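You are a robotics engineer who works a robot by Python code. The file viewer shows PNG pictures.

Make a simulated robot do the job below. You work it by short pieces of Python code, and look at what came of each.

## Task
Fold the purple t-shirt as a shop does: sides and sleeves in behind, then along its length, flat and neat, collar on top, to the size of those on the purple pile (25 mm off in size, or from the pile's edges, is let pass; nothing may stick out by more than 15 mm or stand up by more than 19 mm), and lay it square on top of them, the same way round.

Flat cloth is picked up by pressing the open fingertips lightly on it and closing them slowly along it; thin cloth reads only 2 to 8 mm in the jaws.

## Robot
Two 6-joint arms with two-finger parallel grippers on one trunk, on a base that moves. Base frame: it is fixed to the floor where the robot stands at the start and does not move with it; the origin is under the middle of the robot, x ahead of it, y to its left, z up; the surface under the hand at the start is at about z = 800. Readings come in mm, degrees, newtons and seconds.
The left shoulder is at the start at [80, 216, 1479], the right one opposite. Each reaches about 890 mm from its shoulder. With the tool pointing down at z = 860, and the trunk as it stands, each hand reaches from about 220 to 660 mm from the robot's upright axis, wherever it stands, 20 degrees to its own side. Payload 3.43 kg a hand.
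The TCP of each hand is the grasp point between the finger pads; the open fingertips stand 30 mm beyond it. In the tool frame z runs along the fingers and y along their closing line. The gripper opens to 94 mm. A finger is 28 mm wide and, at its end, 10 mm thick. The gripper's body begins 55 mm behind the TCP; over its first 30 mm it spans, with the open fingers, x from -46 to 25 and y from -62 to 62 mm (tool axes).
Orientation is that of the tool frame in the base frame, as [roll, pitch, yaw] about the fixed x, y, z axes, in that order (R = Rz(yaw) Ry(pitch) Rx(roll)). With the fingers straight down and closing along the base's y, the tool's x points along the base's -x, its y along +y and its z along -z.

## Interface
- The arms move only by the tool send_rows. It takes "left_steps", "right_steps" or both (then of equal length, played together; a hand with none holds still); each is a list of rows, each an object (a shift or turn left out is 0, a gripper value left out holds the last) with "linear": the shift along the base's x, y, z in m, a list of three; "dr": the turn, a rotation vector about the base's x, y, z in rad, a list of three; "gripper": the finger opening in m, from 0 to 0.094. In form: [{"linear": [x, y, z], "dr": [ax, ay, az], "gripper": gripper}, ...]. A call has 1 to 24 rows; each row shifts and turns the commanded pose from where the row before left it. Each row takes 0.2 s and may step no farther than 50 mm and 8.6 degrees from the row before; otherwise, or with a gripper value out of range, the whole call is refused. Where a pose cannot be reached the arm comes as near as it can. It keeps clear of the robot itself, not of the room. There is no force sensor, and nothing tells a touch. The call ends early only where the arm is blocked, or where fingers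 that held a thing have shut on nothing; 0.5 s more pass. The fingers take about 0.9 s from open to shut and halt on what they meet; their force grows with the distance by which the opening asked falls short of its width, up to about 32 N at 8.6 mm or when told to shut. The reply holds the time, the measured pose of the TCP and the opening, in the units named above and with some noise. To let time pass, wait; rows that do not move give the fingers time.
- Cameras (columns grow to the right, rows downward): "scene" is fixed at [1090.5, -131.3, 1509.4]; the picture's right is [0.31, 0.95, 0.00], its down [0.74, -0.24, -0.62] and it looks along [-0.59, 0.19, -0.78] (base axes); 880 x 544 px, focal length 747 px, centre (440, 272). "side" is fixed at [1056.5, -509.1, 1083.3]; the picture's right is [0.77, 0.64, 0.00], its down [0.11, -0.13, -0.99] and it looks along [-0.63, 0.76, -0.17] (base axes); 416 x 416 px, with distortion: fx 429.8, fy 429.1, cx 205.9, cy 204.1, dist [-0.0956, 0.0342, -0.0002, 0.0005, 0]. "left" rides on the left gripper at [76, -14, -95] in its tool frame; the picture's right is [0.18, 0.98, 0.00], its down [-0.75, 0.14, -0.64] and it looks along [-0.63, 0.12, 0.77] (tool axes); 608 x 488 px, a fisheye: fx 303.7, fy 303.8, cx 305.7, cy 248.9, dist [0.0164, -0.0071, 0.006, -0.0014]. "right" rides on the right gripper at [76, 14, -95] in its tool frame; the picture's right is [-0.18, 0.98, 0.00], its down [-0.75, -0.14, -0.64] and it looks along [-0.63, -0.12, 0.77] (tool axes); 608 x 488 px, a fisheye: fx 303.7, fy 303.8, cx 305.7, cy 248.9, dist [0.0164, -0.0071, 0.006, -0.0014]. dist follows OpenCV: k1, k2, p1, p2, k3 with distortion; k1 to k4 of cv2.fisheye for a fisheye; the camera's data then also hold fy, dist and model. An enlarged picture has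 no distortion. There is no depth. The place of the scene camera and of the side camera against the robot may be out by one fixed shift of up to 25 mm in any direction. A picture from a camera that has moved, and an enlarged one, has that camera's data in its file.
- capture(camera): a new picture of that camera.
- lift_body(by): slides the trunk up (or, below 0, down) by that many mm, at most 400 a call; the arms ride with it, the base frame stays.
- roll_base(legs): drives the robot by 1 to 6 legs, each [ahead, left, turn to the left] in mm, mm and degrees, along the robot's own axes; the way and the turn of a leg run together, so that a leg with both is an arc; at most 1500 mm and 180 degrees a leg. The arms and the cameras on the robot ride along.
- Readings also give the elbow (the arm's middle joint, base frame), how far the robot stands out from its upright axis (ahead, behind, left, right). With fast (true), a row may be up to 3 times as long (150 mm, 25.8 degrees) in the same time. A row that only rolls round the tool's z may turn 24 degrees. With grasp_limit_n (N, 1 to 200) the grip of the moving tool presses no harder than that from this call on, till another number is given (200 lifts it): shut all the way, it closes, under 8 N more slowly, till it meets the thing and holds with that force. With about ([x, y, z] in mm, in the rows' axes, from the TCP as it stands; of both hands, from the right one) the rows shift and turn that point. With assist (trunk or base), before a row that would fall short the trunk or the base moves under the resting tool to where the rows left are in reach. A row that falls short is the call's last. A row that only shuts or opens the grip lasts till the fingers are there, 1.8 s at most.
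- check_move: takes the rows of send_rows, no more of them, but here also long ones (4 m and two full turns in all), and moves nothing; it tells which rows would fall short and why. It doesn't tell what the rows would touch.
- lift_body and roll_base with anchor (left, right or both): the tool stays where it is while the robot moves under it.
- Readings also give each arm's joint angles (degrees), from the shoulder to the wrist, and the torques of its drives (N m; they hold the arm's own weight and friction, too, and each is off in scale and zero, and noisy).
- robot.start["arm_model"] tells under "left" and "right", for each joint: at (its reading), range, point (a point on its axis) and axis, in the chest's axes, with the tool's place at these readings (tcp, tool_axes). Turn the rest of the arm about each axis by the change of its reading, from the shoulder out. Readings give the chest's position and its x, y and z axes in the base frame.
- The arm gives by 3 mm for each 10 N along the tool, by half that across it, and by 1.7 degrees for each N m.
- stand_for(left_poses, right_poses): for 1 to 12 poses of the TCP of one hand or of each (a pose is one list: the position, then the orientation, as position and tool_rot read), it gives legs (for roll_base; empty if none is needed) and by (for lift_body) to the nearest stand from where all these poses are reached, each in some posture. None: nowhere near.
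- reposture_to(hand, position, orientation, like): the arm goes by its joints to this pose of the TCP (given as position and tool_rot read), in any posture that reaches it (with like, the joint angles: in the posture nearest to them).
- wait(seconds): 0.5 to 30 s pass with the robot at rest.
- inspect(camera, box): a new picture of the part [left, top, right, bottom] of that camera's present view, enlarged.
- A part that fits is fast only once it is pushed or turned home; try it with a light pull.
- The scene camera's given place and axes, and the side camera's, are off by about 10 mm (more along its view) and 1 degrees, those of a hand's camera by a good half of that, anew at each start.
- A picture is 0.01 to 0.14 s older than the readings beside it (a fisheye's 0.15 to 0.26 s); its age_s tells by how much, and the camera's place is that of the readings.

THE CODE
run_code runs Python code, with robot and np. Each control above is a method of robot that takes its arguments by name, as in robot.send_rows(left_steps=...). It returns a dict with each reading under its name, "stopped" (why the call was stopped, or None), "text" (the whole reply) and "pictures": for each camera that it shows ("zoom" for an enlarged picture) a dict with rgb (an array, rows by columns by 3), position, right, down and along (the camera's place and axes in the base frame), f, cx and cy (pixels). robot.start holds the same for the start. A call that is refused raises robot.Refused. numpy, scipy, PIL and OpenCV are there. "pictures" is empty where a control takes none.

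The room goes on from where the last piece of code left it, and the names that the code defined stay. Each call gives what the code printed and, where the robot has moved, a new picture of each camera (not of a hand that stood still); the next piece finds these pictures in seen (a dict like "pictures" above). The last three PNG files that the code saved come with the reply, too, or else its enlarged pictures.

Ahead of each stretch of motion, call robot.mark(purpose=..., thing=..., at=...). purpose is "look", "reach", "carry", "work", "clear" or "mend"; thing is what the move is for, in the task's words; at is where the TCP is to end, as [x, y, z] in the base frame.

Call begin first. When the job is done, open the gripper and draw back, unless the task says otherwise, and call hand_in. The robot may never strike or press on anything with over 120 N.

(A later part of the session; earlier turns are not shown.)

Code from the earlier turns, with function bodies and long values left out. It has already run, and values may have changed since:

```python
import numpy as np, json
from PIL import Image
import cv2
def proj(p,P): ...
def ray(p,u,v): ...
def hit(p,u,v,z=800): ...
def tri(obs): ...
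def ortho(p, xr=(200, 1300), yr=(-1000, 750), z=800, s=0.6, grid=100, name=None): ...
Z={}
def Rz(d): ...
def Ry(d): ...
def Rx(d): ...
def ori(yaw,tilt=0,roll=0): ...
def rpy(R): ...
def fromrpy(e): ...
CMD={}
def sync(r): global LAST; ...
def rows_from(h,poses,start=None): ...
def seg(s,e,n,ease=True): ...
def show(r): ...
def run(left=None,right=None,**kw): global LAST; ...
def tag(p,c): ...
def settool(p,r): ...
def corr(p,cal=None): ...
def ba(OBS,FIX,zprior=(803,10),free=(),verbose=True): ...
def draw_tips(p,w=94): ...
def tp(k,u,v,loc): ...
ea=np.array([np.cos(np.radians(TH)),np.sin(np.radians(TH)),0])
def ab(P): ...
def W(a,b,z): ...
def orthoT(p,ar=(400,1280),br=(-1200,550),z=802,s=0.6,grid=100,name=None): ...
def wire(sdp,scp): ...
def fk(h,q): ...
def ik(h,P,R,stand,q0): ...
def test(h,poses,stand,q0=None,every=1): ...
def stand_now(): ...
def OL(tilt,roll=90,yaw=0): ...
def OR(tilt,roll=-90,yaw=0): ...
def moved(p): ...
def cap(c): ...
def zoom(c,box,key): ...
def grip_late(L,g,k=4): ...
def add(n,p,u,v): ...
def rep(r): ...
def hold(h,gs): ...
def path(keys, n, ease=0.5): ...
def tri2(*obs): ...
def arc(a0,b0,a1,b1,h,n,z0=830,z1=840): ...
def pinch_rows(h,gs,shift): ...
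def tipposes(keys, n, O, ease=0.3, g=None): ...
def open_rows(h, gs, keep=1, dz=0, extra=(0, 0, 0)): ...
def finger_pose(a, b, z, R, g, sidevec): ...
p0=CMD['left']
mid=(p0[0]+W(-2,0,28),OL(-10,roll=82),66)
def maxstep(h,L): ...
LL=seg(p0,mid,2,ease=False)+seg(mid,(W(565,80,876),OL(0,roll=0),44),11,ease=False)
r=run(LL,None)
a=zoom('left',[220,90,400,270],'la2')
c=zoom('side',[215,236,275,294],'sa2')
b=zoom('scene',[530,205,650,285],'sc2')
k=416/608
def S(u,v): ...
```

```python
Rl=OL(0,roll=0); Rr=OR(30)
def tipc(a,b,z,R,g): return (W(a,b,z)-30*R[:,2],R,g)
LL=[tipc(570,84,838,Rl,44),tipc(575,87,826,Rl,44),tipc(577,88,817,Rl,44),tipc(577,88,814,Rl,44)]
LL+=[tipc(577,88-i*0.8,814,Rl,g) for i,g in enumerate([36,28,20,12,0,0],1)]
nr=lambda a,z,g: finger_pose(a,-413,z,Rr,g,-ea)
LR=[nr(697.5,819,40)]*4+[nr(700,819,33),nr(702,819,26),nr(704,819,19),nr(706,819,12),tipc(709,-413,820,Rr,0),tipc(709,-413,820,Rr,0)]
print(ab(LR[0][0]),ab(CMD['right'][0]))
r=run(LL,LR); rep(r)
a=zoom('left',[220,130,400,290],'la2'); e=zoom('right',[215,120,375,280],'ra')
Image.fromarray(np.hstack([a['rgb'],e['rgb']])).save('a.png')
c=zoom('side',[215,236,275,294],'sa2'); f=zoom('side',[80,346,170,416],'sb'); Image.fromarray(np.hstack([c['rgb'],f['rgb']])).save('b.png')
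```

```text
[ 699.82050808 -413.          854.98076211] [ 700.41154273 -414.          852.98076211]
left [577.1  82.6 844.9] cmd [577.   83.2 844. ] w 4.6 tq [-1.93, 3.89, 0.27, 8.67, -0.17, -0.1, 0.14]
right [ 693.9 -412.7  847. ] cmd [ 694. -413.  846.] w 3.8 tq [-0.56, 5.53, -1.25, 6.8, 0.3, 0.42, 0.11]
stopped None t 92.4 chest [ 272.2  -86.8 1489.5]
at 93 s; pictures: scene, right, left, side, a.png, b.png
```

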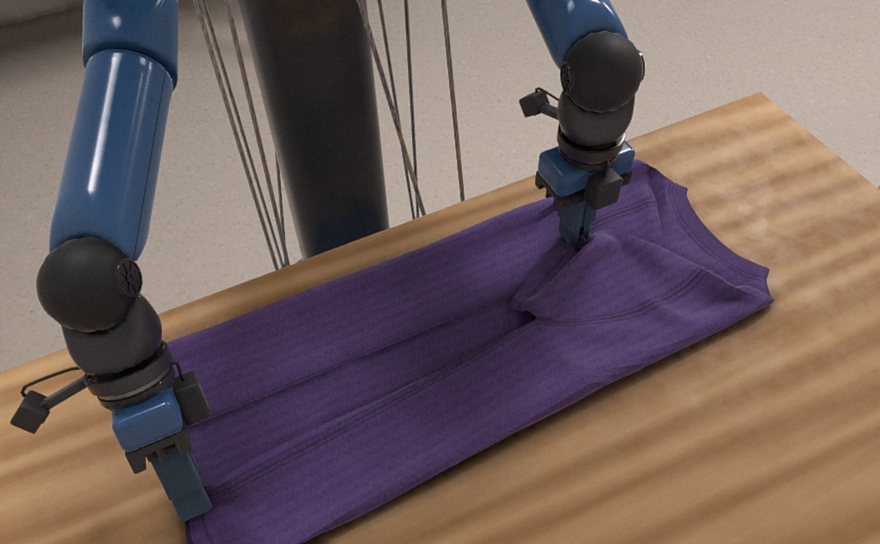

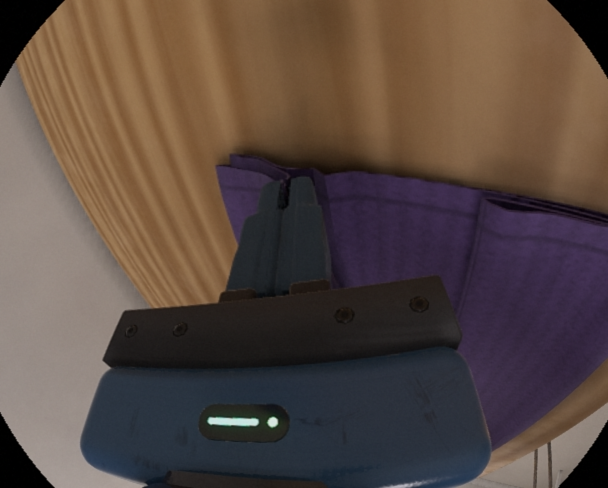

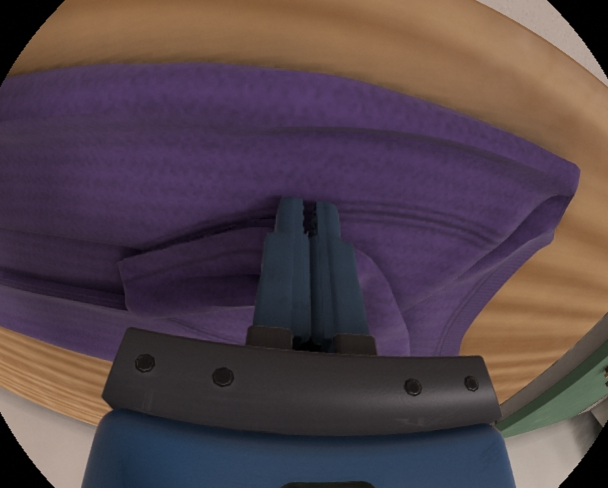

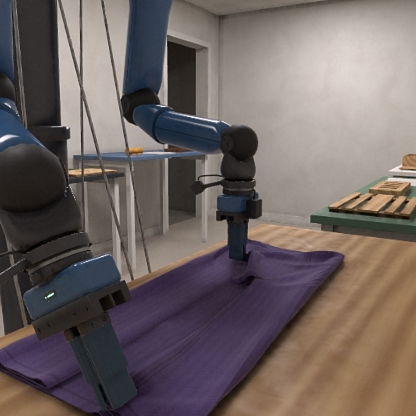

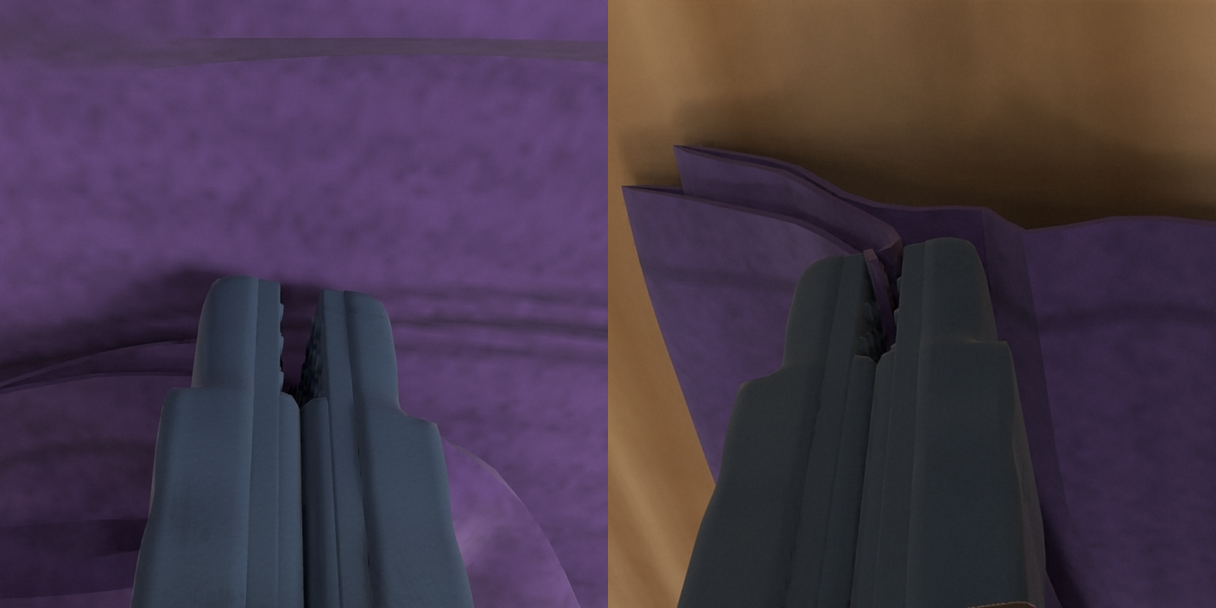

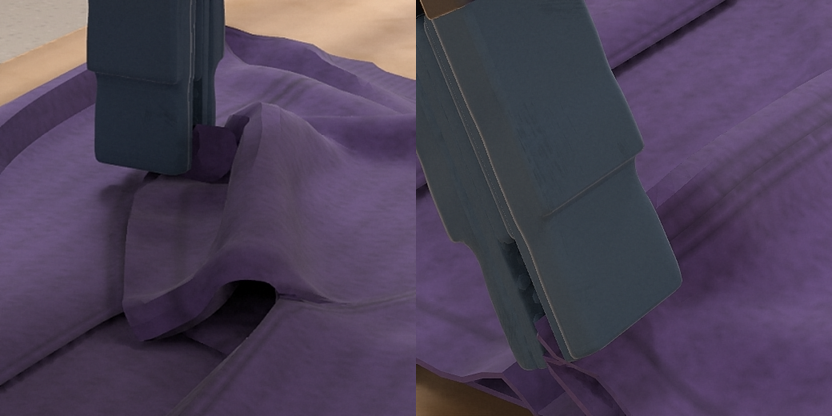

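```python
OL0=lambda t: OL(t,roll=0)
kl=[(577,83,814,0),(596,84,865,0),(640,86,932,0),(712,89,988,3),(790,91,1016,5),(848,92,1008,5)]
kr=[(709,-413,820,30),(716,-413,842,27),(735,-414,866,22),(765,-414,884,15),(800,-414,890,8),(832,-414,882,3)]
LL=tipposes(kl,16,OL0); LR=tipposes(kr,16,OR); print(maxstep('left',LL),maxstep('right',LR))
c=robot.check_move(left_steps=rows_from('left',LL),right_steps=rows_from('right',LR))['text']; print(c)
if 'every' in c:
    r=run(LL,LR); rep(r)
    s16=cap('scene'); r16=cap('right'); l16=cap('left')
    orthoT(r16,(450,900),(-480,-200),z=805,s=2,grid=50,name='a.png')
```

```text
(np.float64(33.1), np.float64(1.4)) (np.float64(14.4), np.float64(2.6))
every row is in reach
left [ 845.5   91.6 1038.7] cmd [ 845.4   92.  1037.9] w 4.6 tq [-1.22, 19.37, 0.77, 10.0, -0.1, 0.05, 0.14]
right [ 829.6 -414.   912.8] cmd [ 830.4 -414.   912. ] w 3.8 tq [-0.3, 16.01, -1.22, 6.56, 0.1, 0.05, 0.08]
stopped None t 96.7 chest [ 273.   -86.8 1489.5]
at 97 s; pictures: scene, right, left, side, a.png
```

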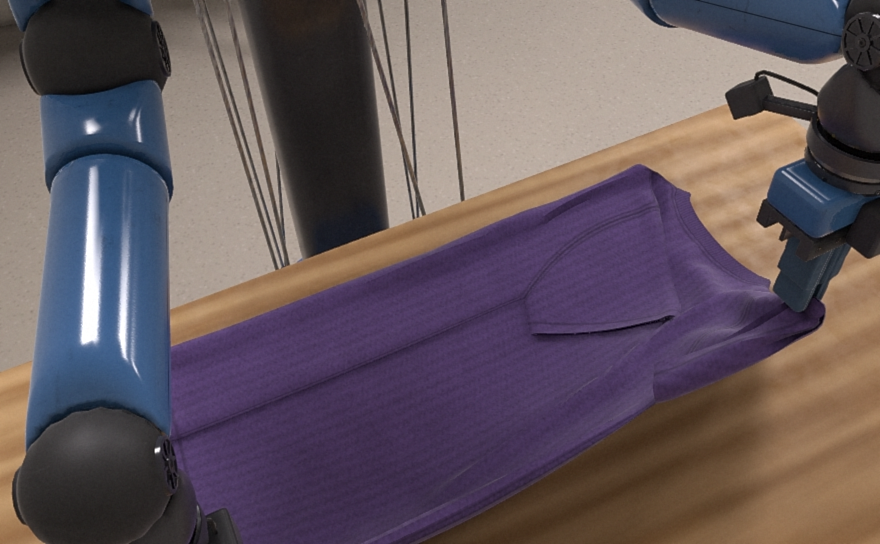

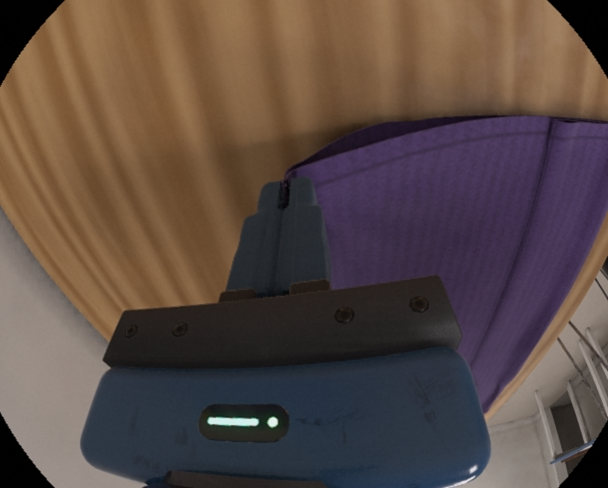

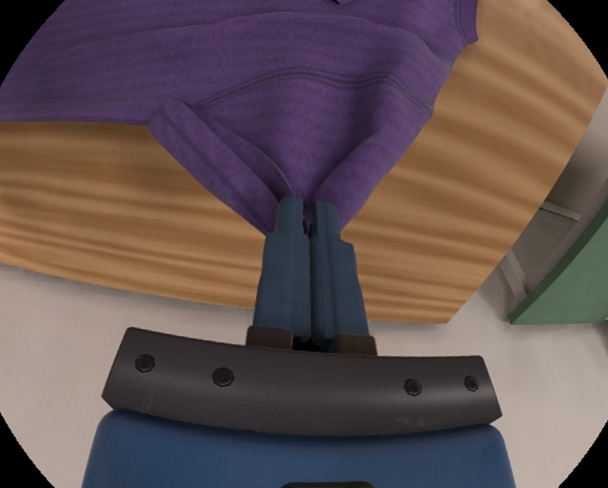

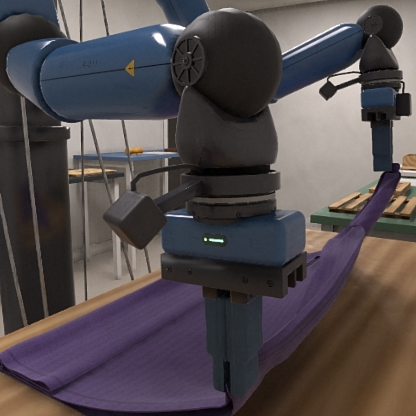

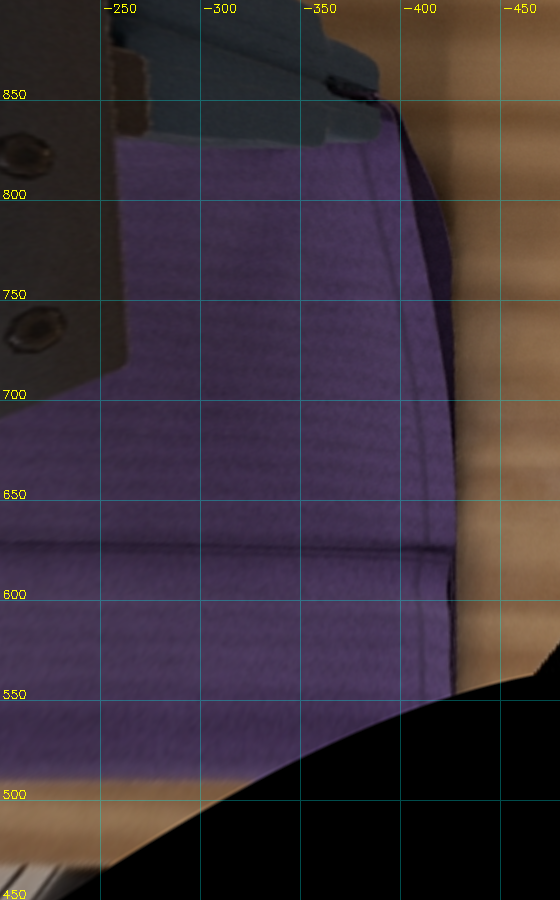

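```python
orthoT(s16,(440,900),(-500,350),z=808,s=1.2,grid=50,name='o1.png')
b=zoom('scene',[630,230,850,420],'sc'); Image.fromarray(b['rgb']).save('b.png')
a=zoom('left',[130,10,480,260],'la'); c=zoom('side',[300,150,416,300],'sa')
Image.fromarray(np.hstack([a['rgb'],cv2.resize(c['rgb'],(608,608),interpolation=cv2.INTER_CUBIC)])).save('a.png')
```

```text
at 97 s; pictures: o1.png, b.png, a.png
```

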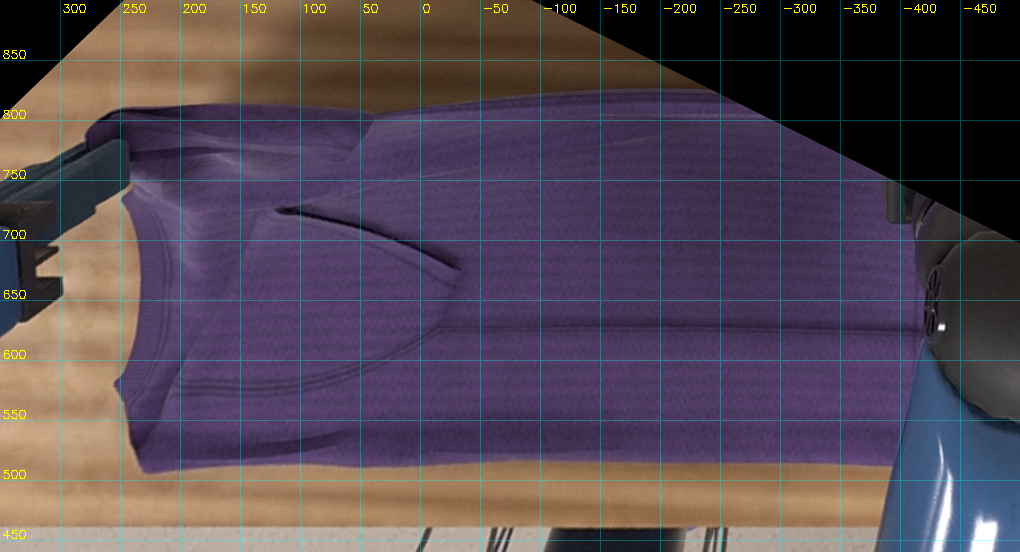

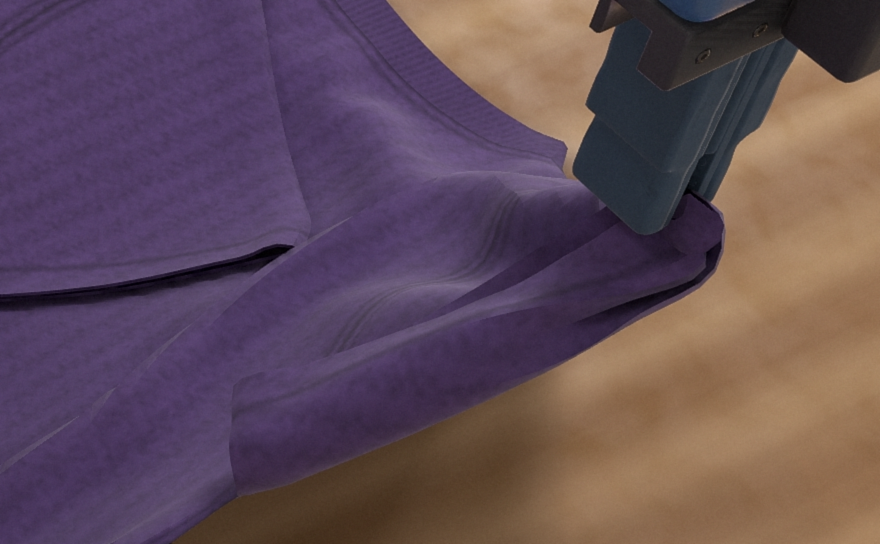

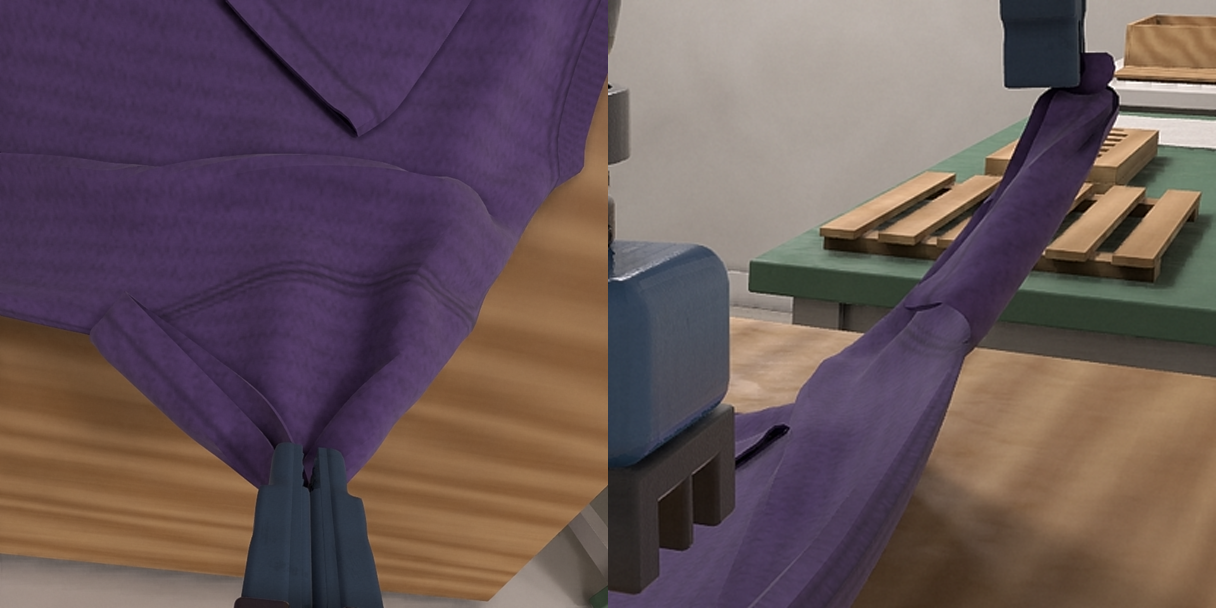

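```python
robot.mark(purpose='work',thing='purple t-shirt',at=W(575,90,847).round().tolist())
kl=[(848,92,1008,5),(830,92,974,5),(775,92,976,6),(712,91,953,8),(645,90,902,10),(596,89,846,10)]
kr=[(832,-414,882,3),(820,-414,858,8),(790,-414,865,17),(760,-414,858,27),(735,-414,843,36),(720,-414,827,42)]
LL=tipposes(kl,18,OL0); LR=tipposes(kr,18,OR); print(maxstep('left',LL),maxstep('right',LR))
c=robot.check_move(left_steps=rows_from('left',LL),right_steps=rows_from('right',LR))['text']; print(c)
if 'every' in c:
    r=run(LL,LR); rep(r)
    s17=cap('scene'); r17=cap('right'); l17=cap('left')
    orthoT(s17,(440,900),(-500,350),z=808,s=1.2,grid=50,name='o1.png')
    e=zoom('right',[190,110,400,280],'ra'); Image.fromarray(np.hstack([e['rgb'],cv2.resize(orthoT(r17,(600,840),(-480,-240),z=808,s=2.5,grid=25),(608,608))])).save('a.png')
```

```text
(np.float64(27.0), np.float64(0.8)) (np.float64(12.2), np.float64(3.2))
every row is in reach
left [589.5  88.5 876. ] cmd [590.8  89.  875.5] w 4.6 tq [-1.45, 1.86, 0.39, 9.51, -0.16, 0.11, 0.09]
right [ 698.4 -413.9  850. ] cmd [ 699.9 -414.   849.3] w 3.8 tq [-0.54, 5.19, -1.23, 6.9, 0.37, 0.47, 0.11]
stopped None t 101.3 chest [ 272.1  -86.7 1489.5]
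at 102 s; pictures: scene, right, left, side, o1.png, a.png
```

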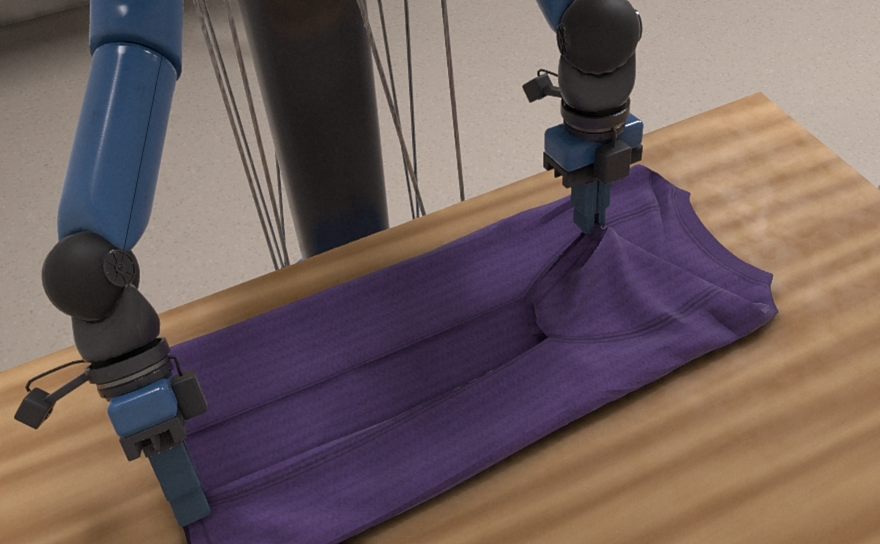

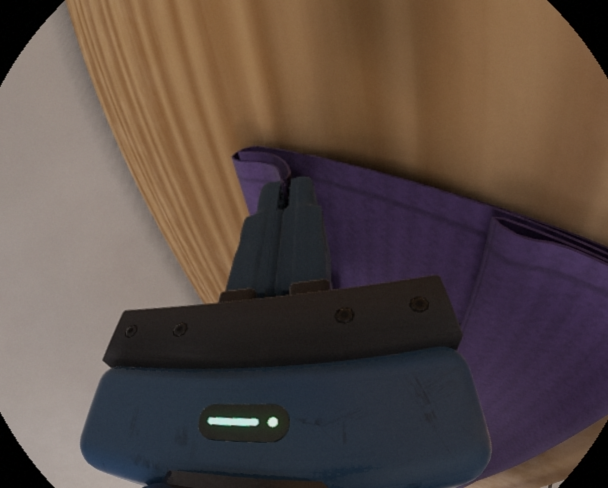

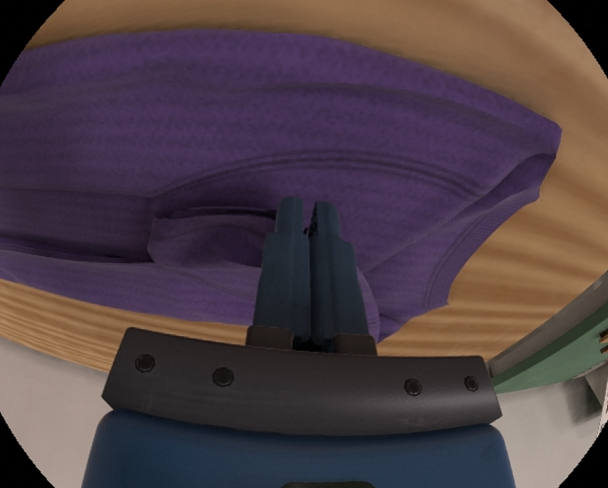

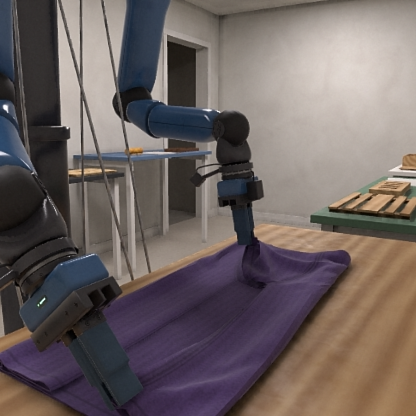

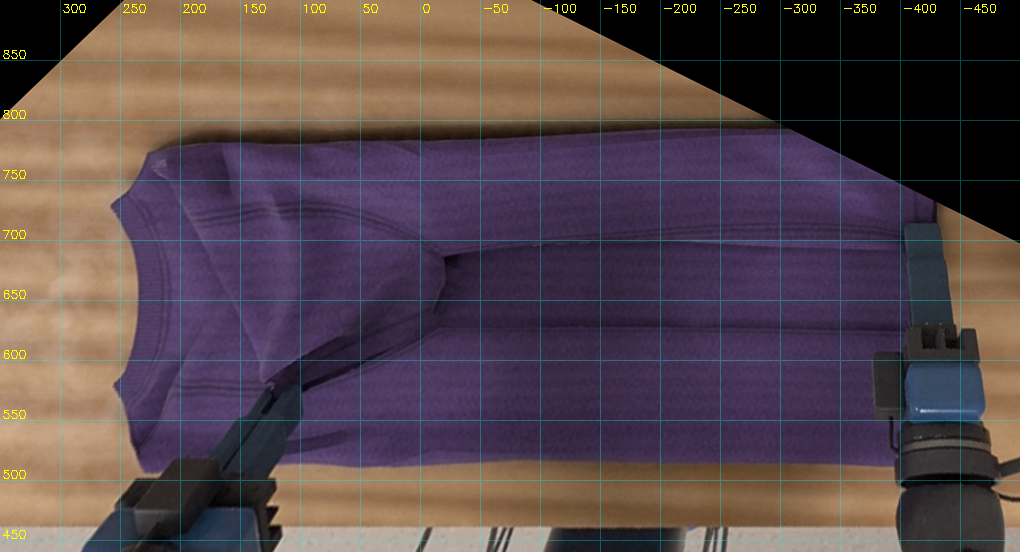

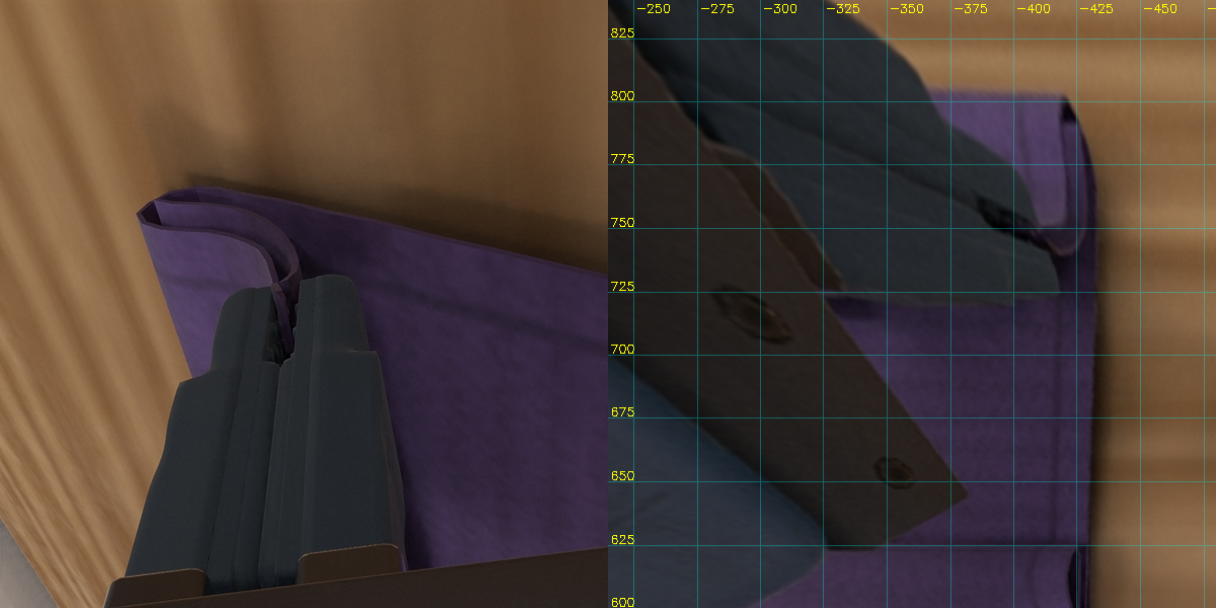

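```python
kl=[(596,89,846,10),(582,88,831,12),(571,87,820,14)]
kr=[(720,-414,827,42),(713,-414,821,44),(707,-414,816,45)]
LL=tipposes(kl,5,OL0); LR=tipposes(kr,5,OR)
c=robot.check_move(left_steps=rows_from('left',LL),right_steps=rows_from('right',LR))['text']; print(c)
if 'every' in c:
    r=run(LL,LR); rep(r)
    s17=cap('scene'); r17=cap('right'); l17=cap('left')
    orthoT(s17,(440,900),(-500,350),z=808,s=1.2,grid=50,name='o1.png')
    c=zoom('side',[205,226,305,306],'sa'); b=zoom('scene',[510,205,790,380],'sc'); Image.fromarray(c['rgb']).save('a.png'); Image.fromarray(b['rgb']).save('b.png')
```

```text
every row is in reach
left [563.1  86.5 849.6] cmd [563.7  87.  849.1] w 4.6 tq [-1.87, -0.42, 0.63, 9.15, -0.16, 0.3, 0.09]
right [ 685.3 -414.2  838. ] cmd [ 685.8 -414.   837.2] w 3.8 tq [-0.59, 4.03, -1.27, 6.69, 0.43, 0.4, 0.11]
stopped None t 103.1 chest [ 272.4  -86.8 1489.5]
at 103 s; pictures: scene, right, left, side, o1.png, a.png, b.png
```

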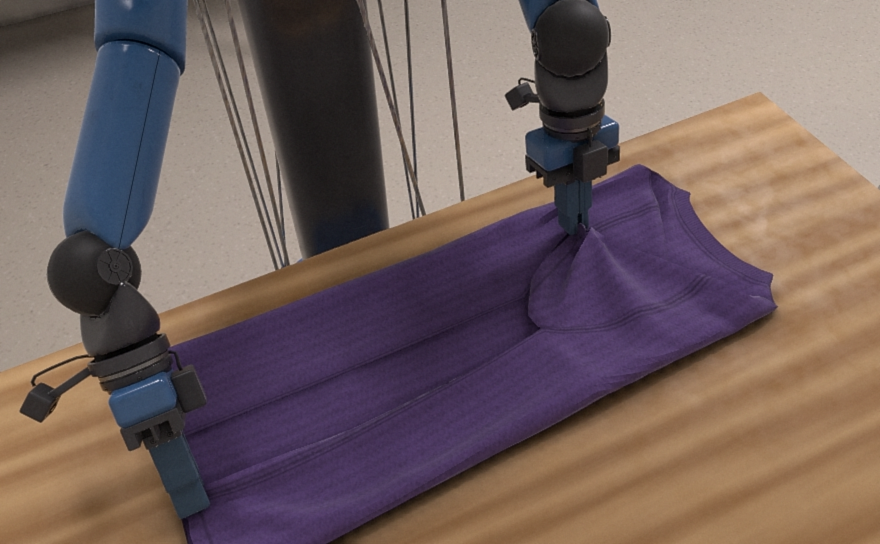

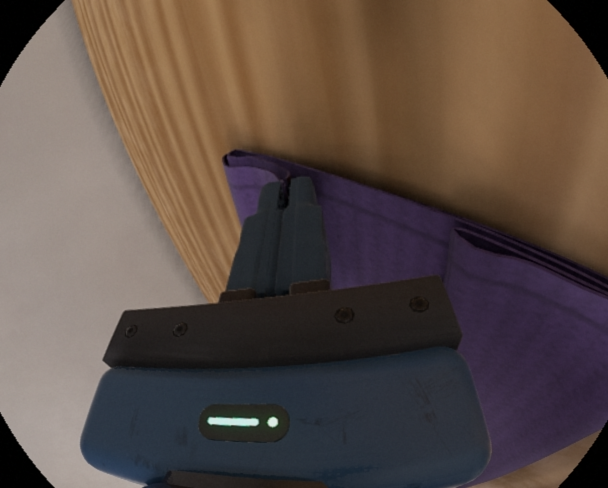

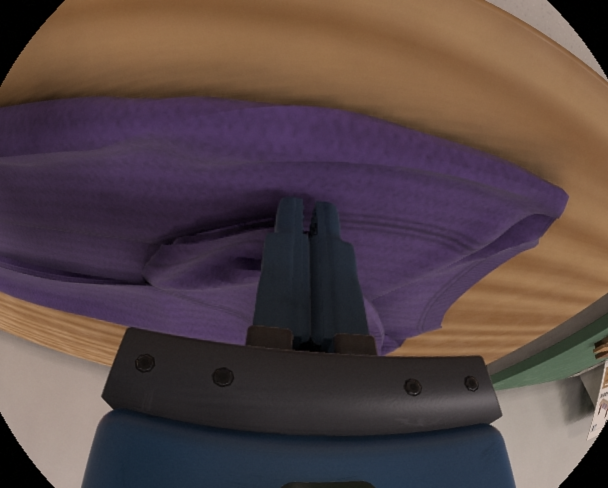

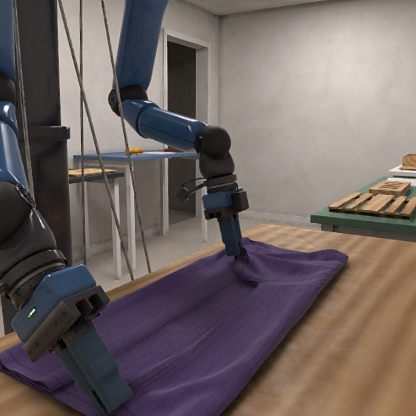

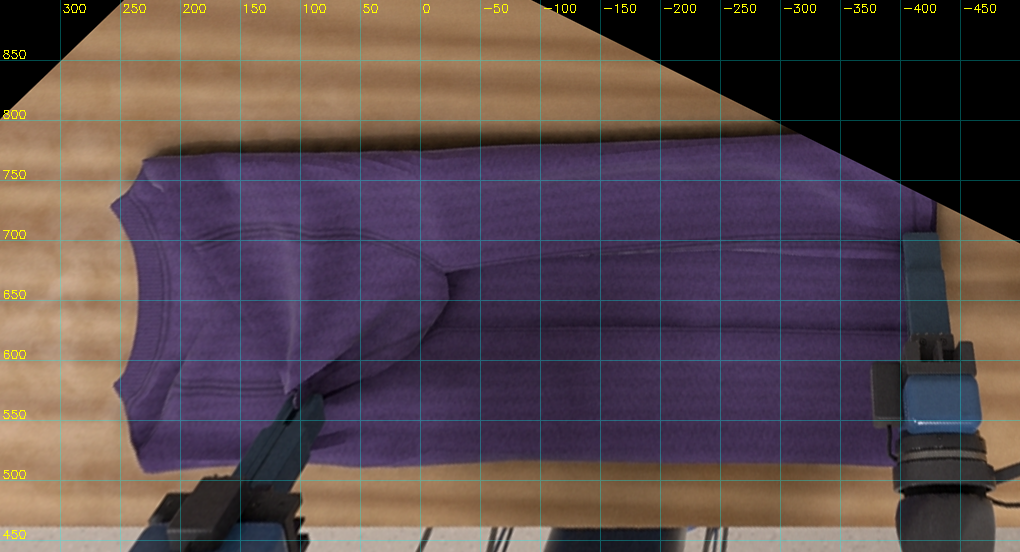

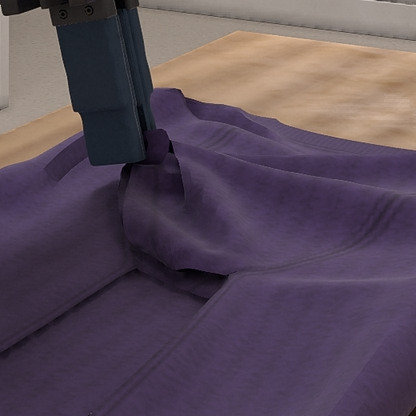

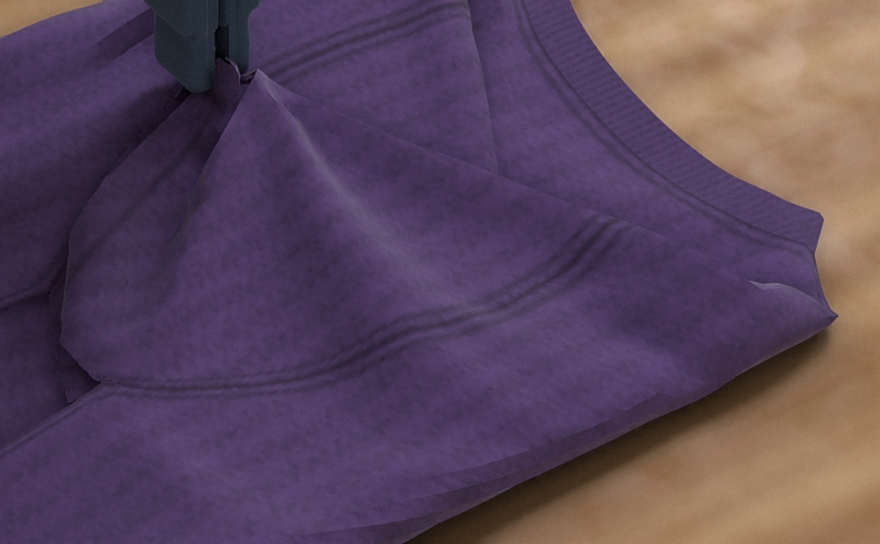

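```python
robot.mark(purpose='mend',thing='purple t-shirt',at=W(594,90,850).round().tolist())
kl=[(571,87,820,14),(605,88,872,11),(665,90,928,9),(740,91,968,6),(815,92,975,5)]
LL=tipposes(kl,10,OL0)
kl=[(815,92,975,5),(762,92,966,6),(702,91,938,8),(648,90,892,10),(613,89,848,12),(600,89,820,13)]
LL+=tipposes(kl,14,OL0); print(maxstep('left',LL))
r=run(LL,None); rep(r)
s17=cap('scene'); l17=cap('left')
orthoT(s17,(440,900),(-500,350),z=808,s=1.2,grid=50,name='o1.png')
c=zoom('side',[205,226,305,306],'sa'); b=zoom('scene',[510,205,790,380],'sc'); Image.fromarray(c['rgb']).save('a.png'); Image.fromarray(b['rgb']).save('b.png')
```

```text
(np.float64(40.7), np.float64(1.5))
left [592.5  88.7 850.4] cmd [593.3  89.  849.2] w 4.6 tq [-1.12, 1.57, 0.9, 9.48, -0.02, 0.1, 0.02]
right [ 685.3 -414.   838.1] cmd [ 685.8 -414.   837.2] w 3.8 tq [-0.33, 4.35, -1.19, 6.45, 0.53, 0.49, 0.06]
stopped None t 108.3 chest [ 272.3  -86.7 1489.5]
at 108 s; pictures: scene, left, side, o1.png, a.png, b.png
```

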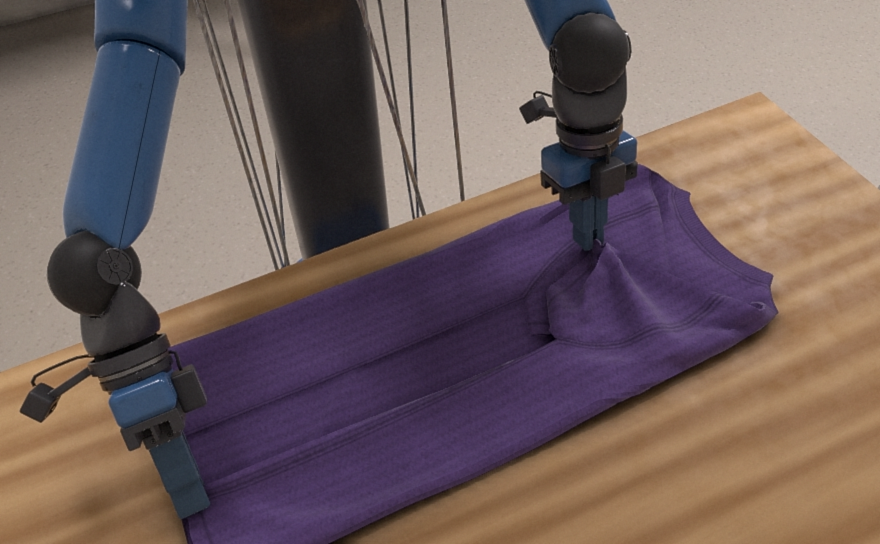

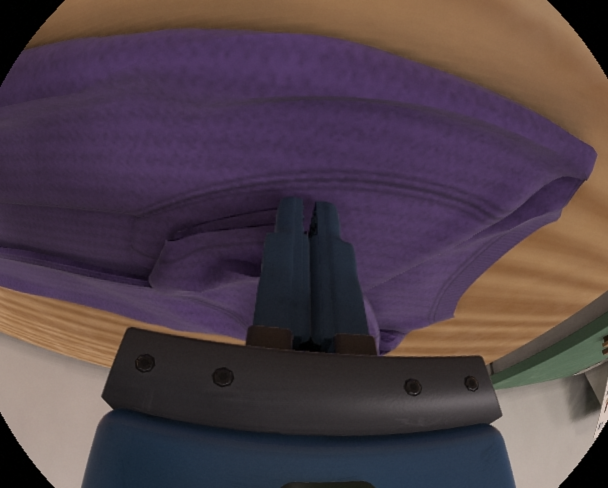

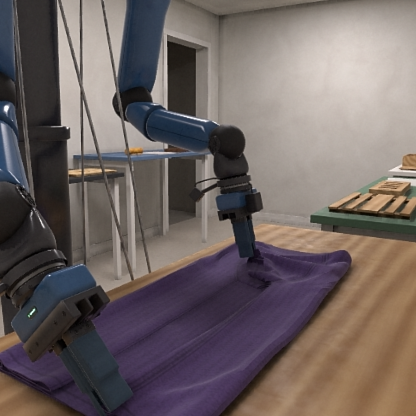

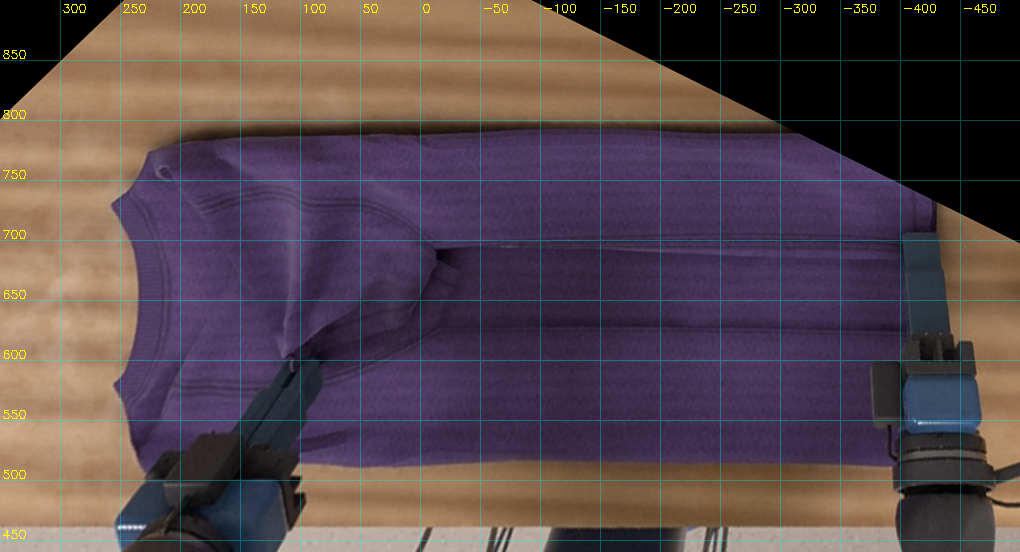

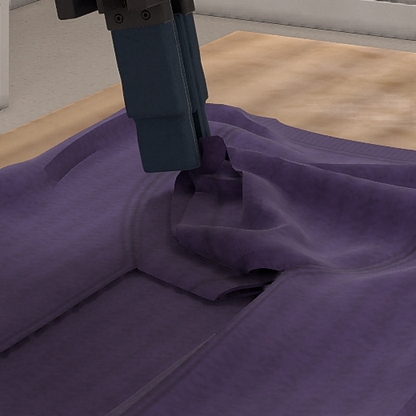

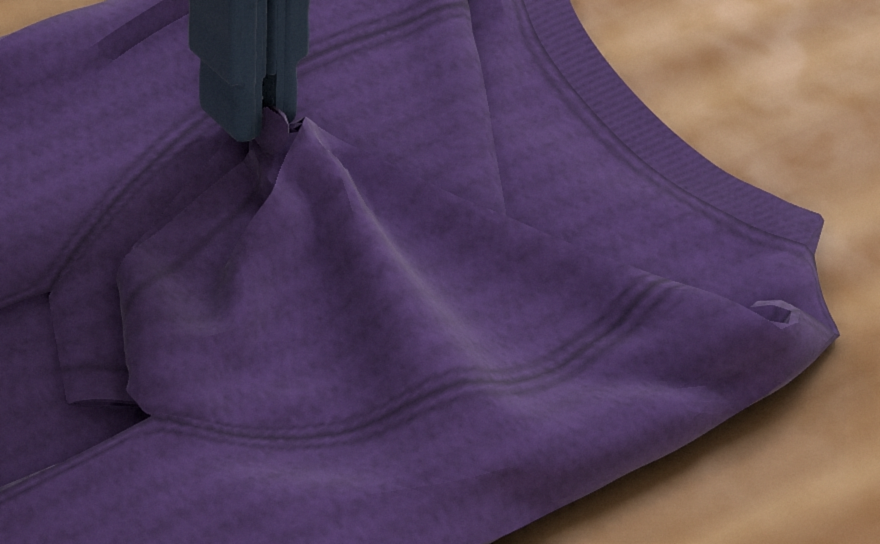

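```python
robot.mark(purpose='clear',thing='purple t-shirt',at=W(580,89,900).round().tolist())
LL=[tipc(597,89,819,OL0(13),0),tipc(594,89,819,OL0(13),16),tipc(591,89,820,OL0(13),28),tipc(586,89,826,OL0(12),34),tipc(580,89,842,OL0(10),34),tipc(576,88,862,OL0(8),34),tipc(575,86,880,OL0(6),34)]
LR=[tipc(706,-414,816,OR(45),0),tipc(702,-414,820,OR(44),14),tipc(697,-414,824,OR(42),20),tipc(688,-414,831,OR(38),24),tipc(682,-414,845,OR(32),28),tipc(682,-414,862,OR(25),32),tipc(686,-414,880,OR(18),34)]
c=robot.check_move(left_steps=rows_from('left',LL),right_steps=rows_from('right',LR))['text']; print(c)
if 'every' in c:
    r=run(LL,LR); rep(r)
    s18=cap('scene'); l18=cap('left'); r18=cap('right'); d18=cap('side')
    c=zoom('side',[205,226,305,306],'sa'); b=zoom('scene',[510,205,790,380],'sc'); a=zoom('left',[150,130,450,330],'la')
    Image.fromarray(np.hstack([cv2.resize(c['rgb'],(608,608),interpolation=cv2.INTER_CUBIC),a['rgb']])).save('a.png'); Image.fromarray(b['rgb']).save('b.png')
```

```text
every row is in reach
left [571.5  85.3 910.3] cmd [571.9  86.  909.8] w 33.4 tq [-1.87, 2.05, 0.36, 9.16, -0.11, 0.08, 0.18]
right [ 677.5 -413.7  906.7] cmd [ 676.7 -414.   908.5] w 35.0 tq [-0.39, 5.85, -1.29, 6.83, 0.27, 0.35, 0.07]
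stopped None t 111.1 chest [ 272.   -86.8 1489.5]
at 111 s; pictures: scene, right, left, side, a.png, b.png
```

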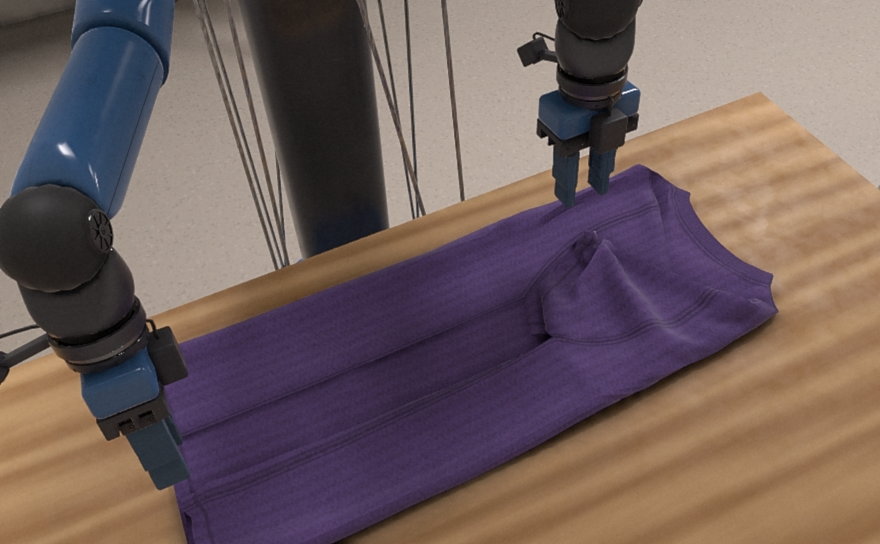

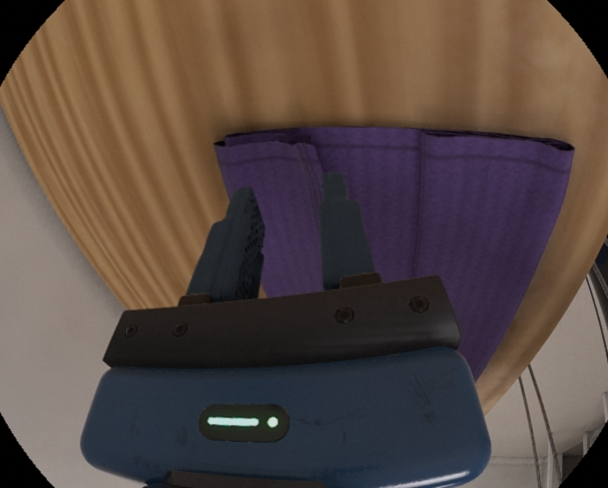

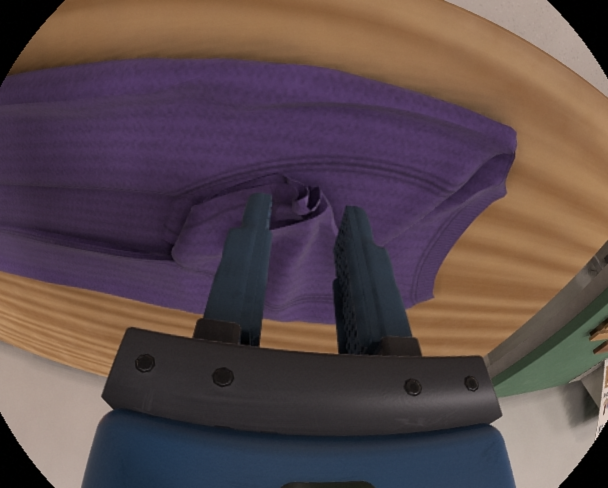

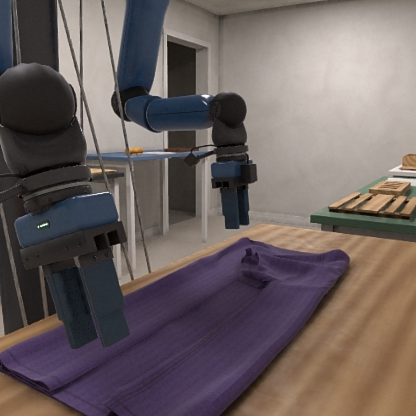

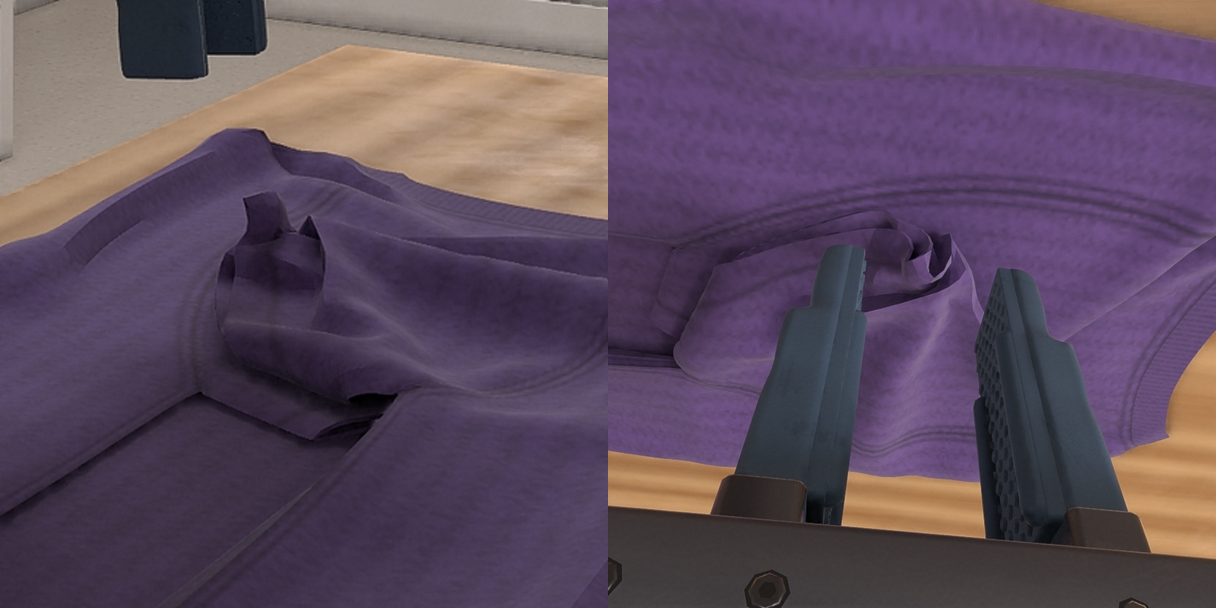

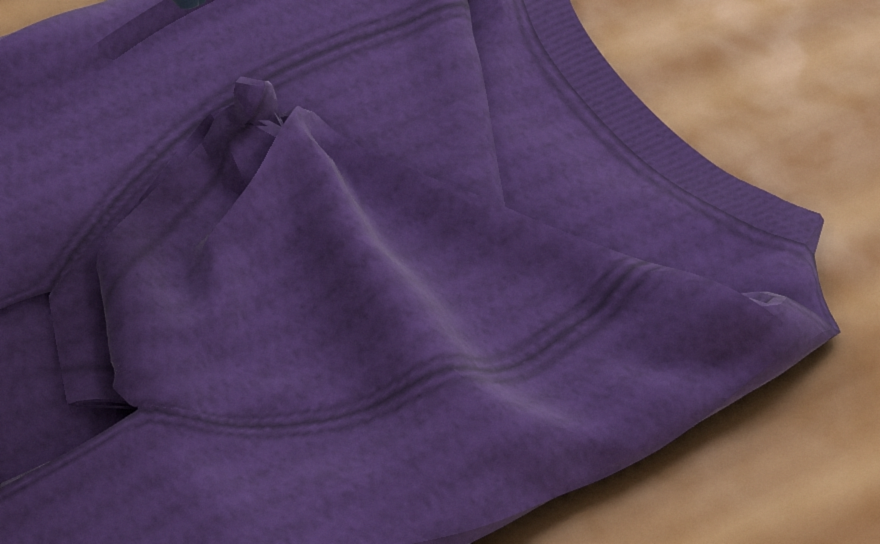

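```python
a=zoom('left',[262,160,342,240],'la'); c=zoom('side',[232,242,274,284],'sa'); b=zoom('scene',[565,220,625,275],'sc')
def br(im): return np.clip((im.astype(float)/255)**0.75*255*1.25,0,255).astype(np.uint8)
Image.fromarray(np.hstack([br(a['rgb']),br(cv2.resize(c['rgb'],(608,608),interpolation=cv2.INTER_CUBIC))])).save('a.png'); Image.fromarray(br(b['rgb'])).save('b.png')
```

```text
at 111 s; pictures: a.png, b.png
```

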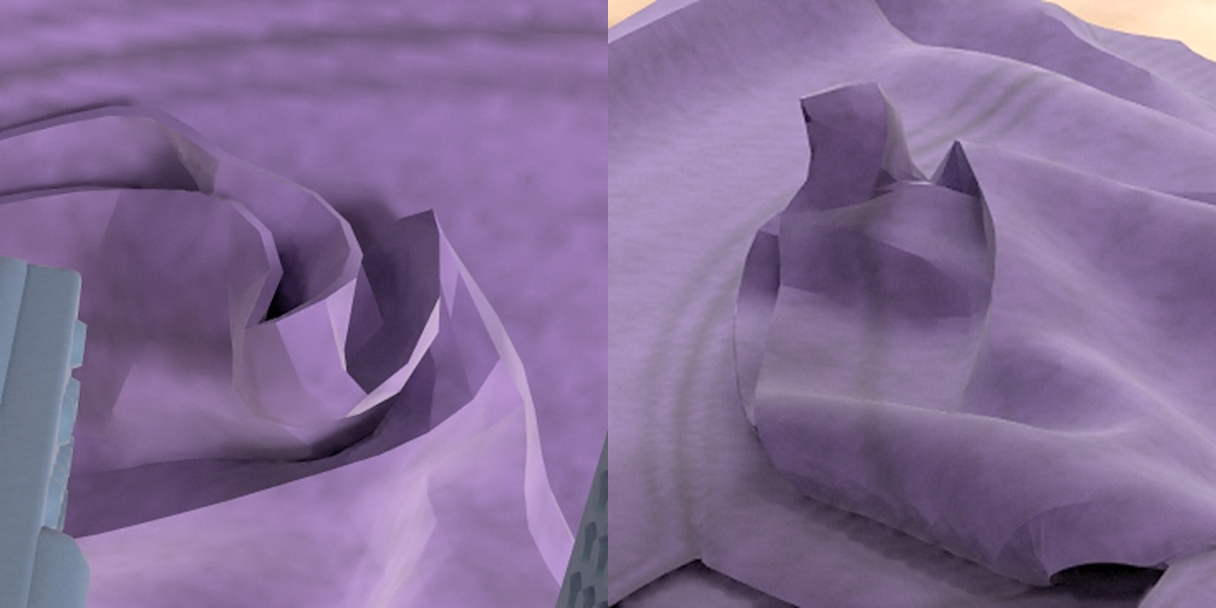

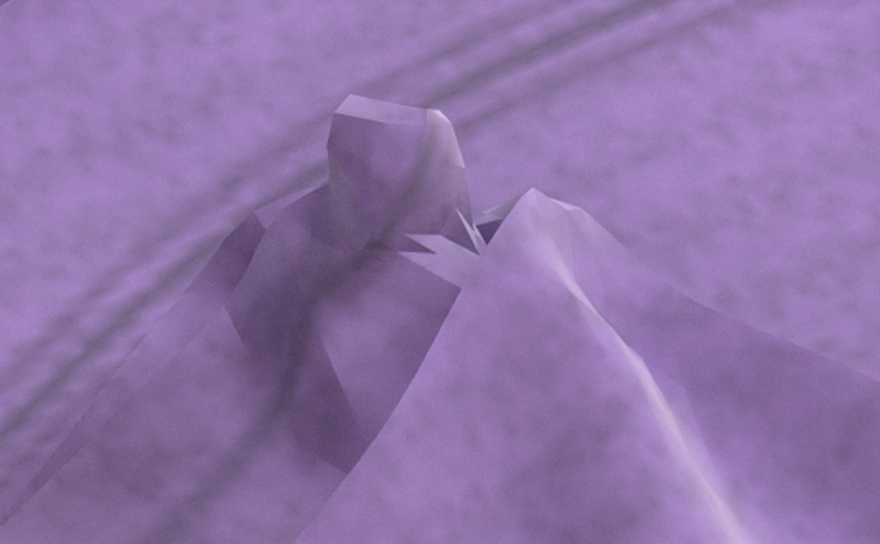

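```python
def S(u,v): return (Z['sa'],(u-608)*416/608,v*416/608)
print(tri2((Z['la'],262,325),(Z['sc'],350,95),S(802,97)))
print(tri2((Z['la'],357,280),(Z['sc'],435,110),S(877,83)))
print(tri2((Z['la'],262,325),(Z['sc'],333,115)), tri2((Z['sc'],350,95),S(802,97)),tri2((Z['sc'],435,110),S(877,83)))
print('crest',tri2((Z['sc'],533,188),S(958,141)),tri2((Z['la'],500,360),(Z['sc'],533,188)),tri2((Z['la'],435,212),S(958,141)))
print('base',tri2((Z['la'],130,105),(Z['sc'],250,210),S(760,230)))
```

```text
(array([594.3,  83.8, 837.7]), [1.2, 1.9, 1.5])
(array([596.9,  94.3, 833.8]), [5.4, 1.8, 3.7])
(array([595.2,  82.8, 837.4]), [0.0, 0.0]) (array([591.3,  88.1, 834.6]), [0.3, 0.2]) (array([599.6,  94.6, 836.5]), [0.3, 0.3])
crest (array([608.3, 104.2, 826.8]), [0.2, 0.2]) (array([606.1, 106.5, 823.2]), [0.3, 0.3]) (array([601. , 102.8, 821.4]), [8.6, 8.6])
base (array([590.5,  73.1, 818.7]), [4.8, 3.4, 1.7])
at 111 s; pictures: none, as the robot has not moved
```

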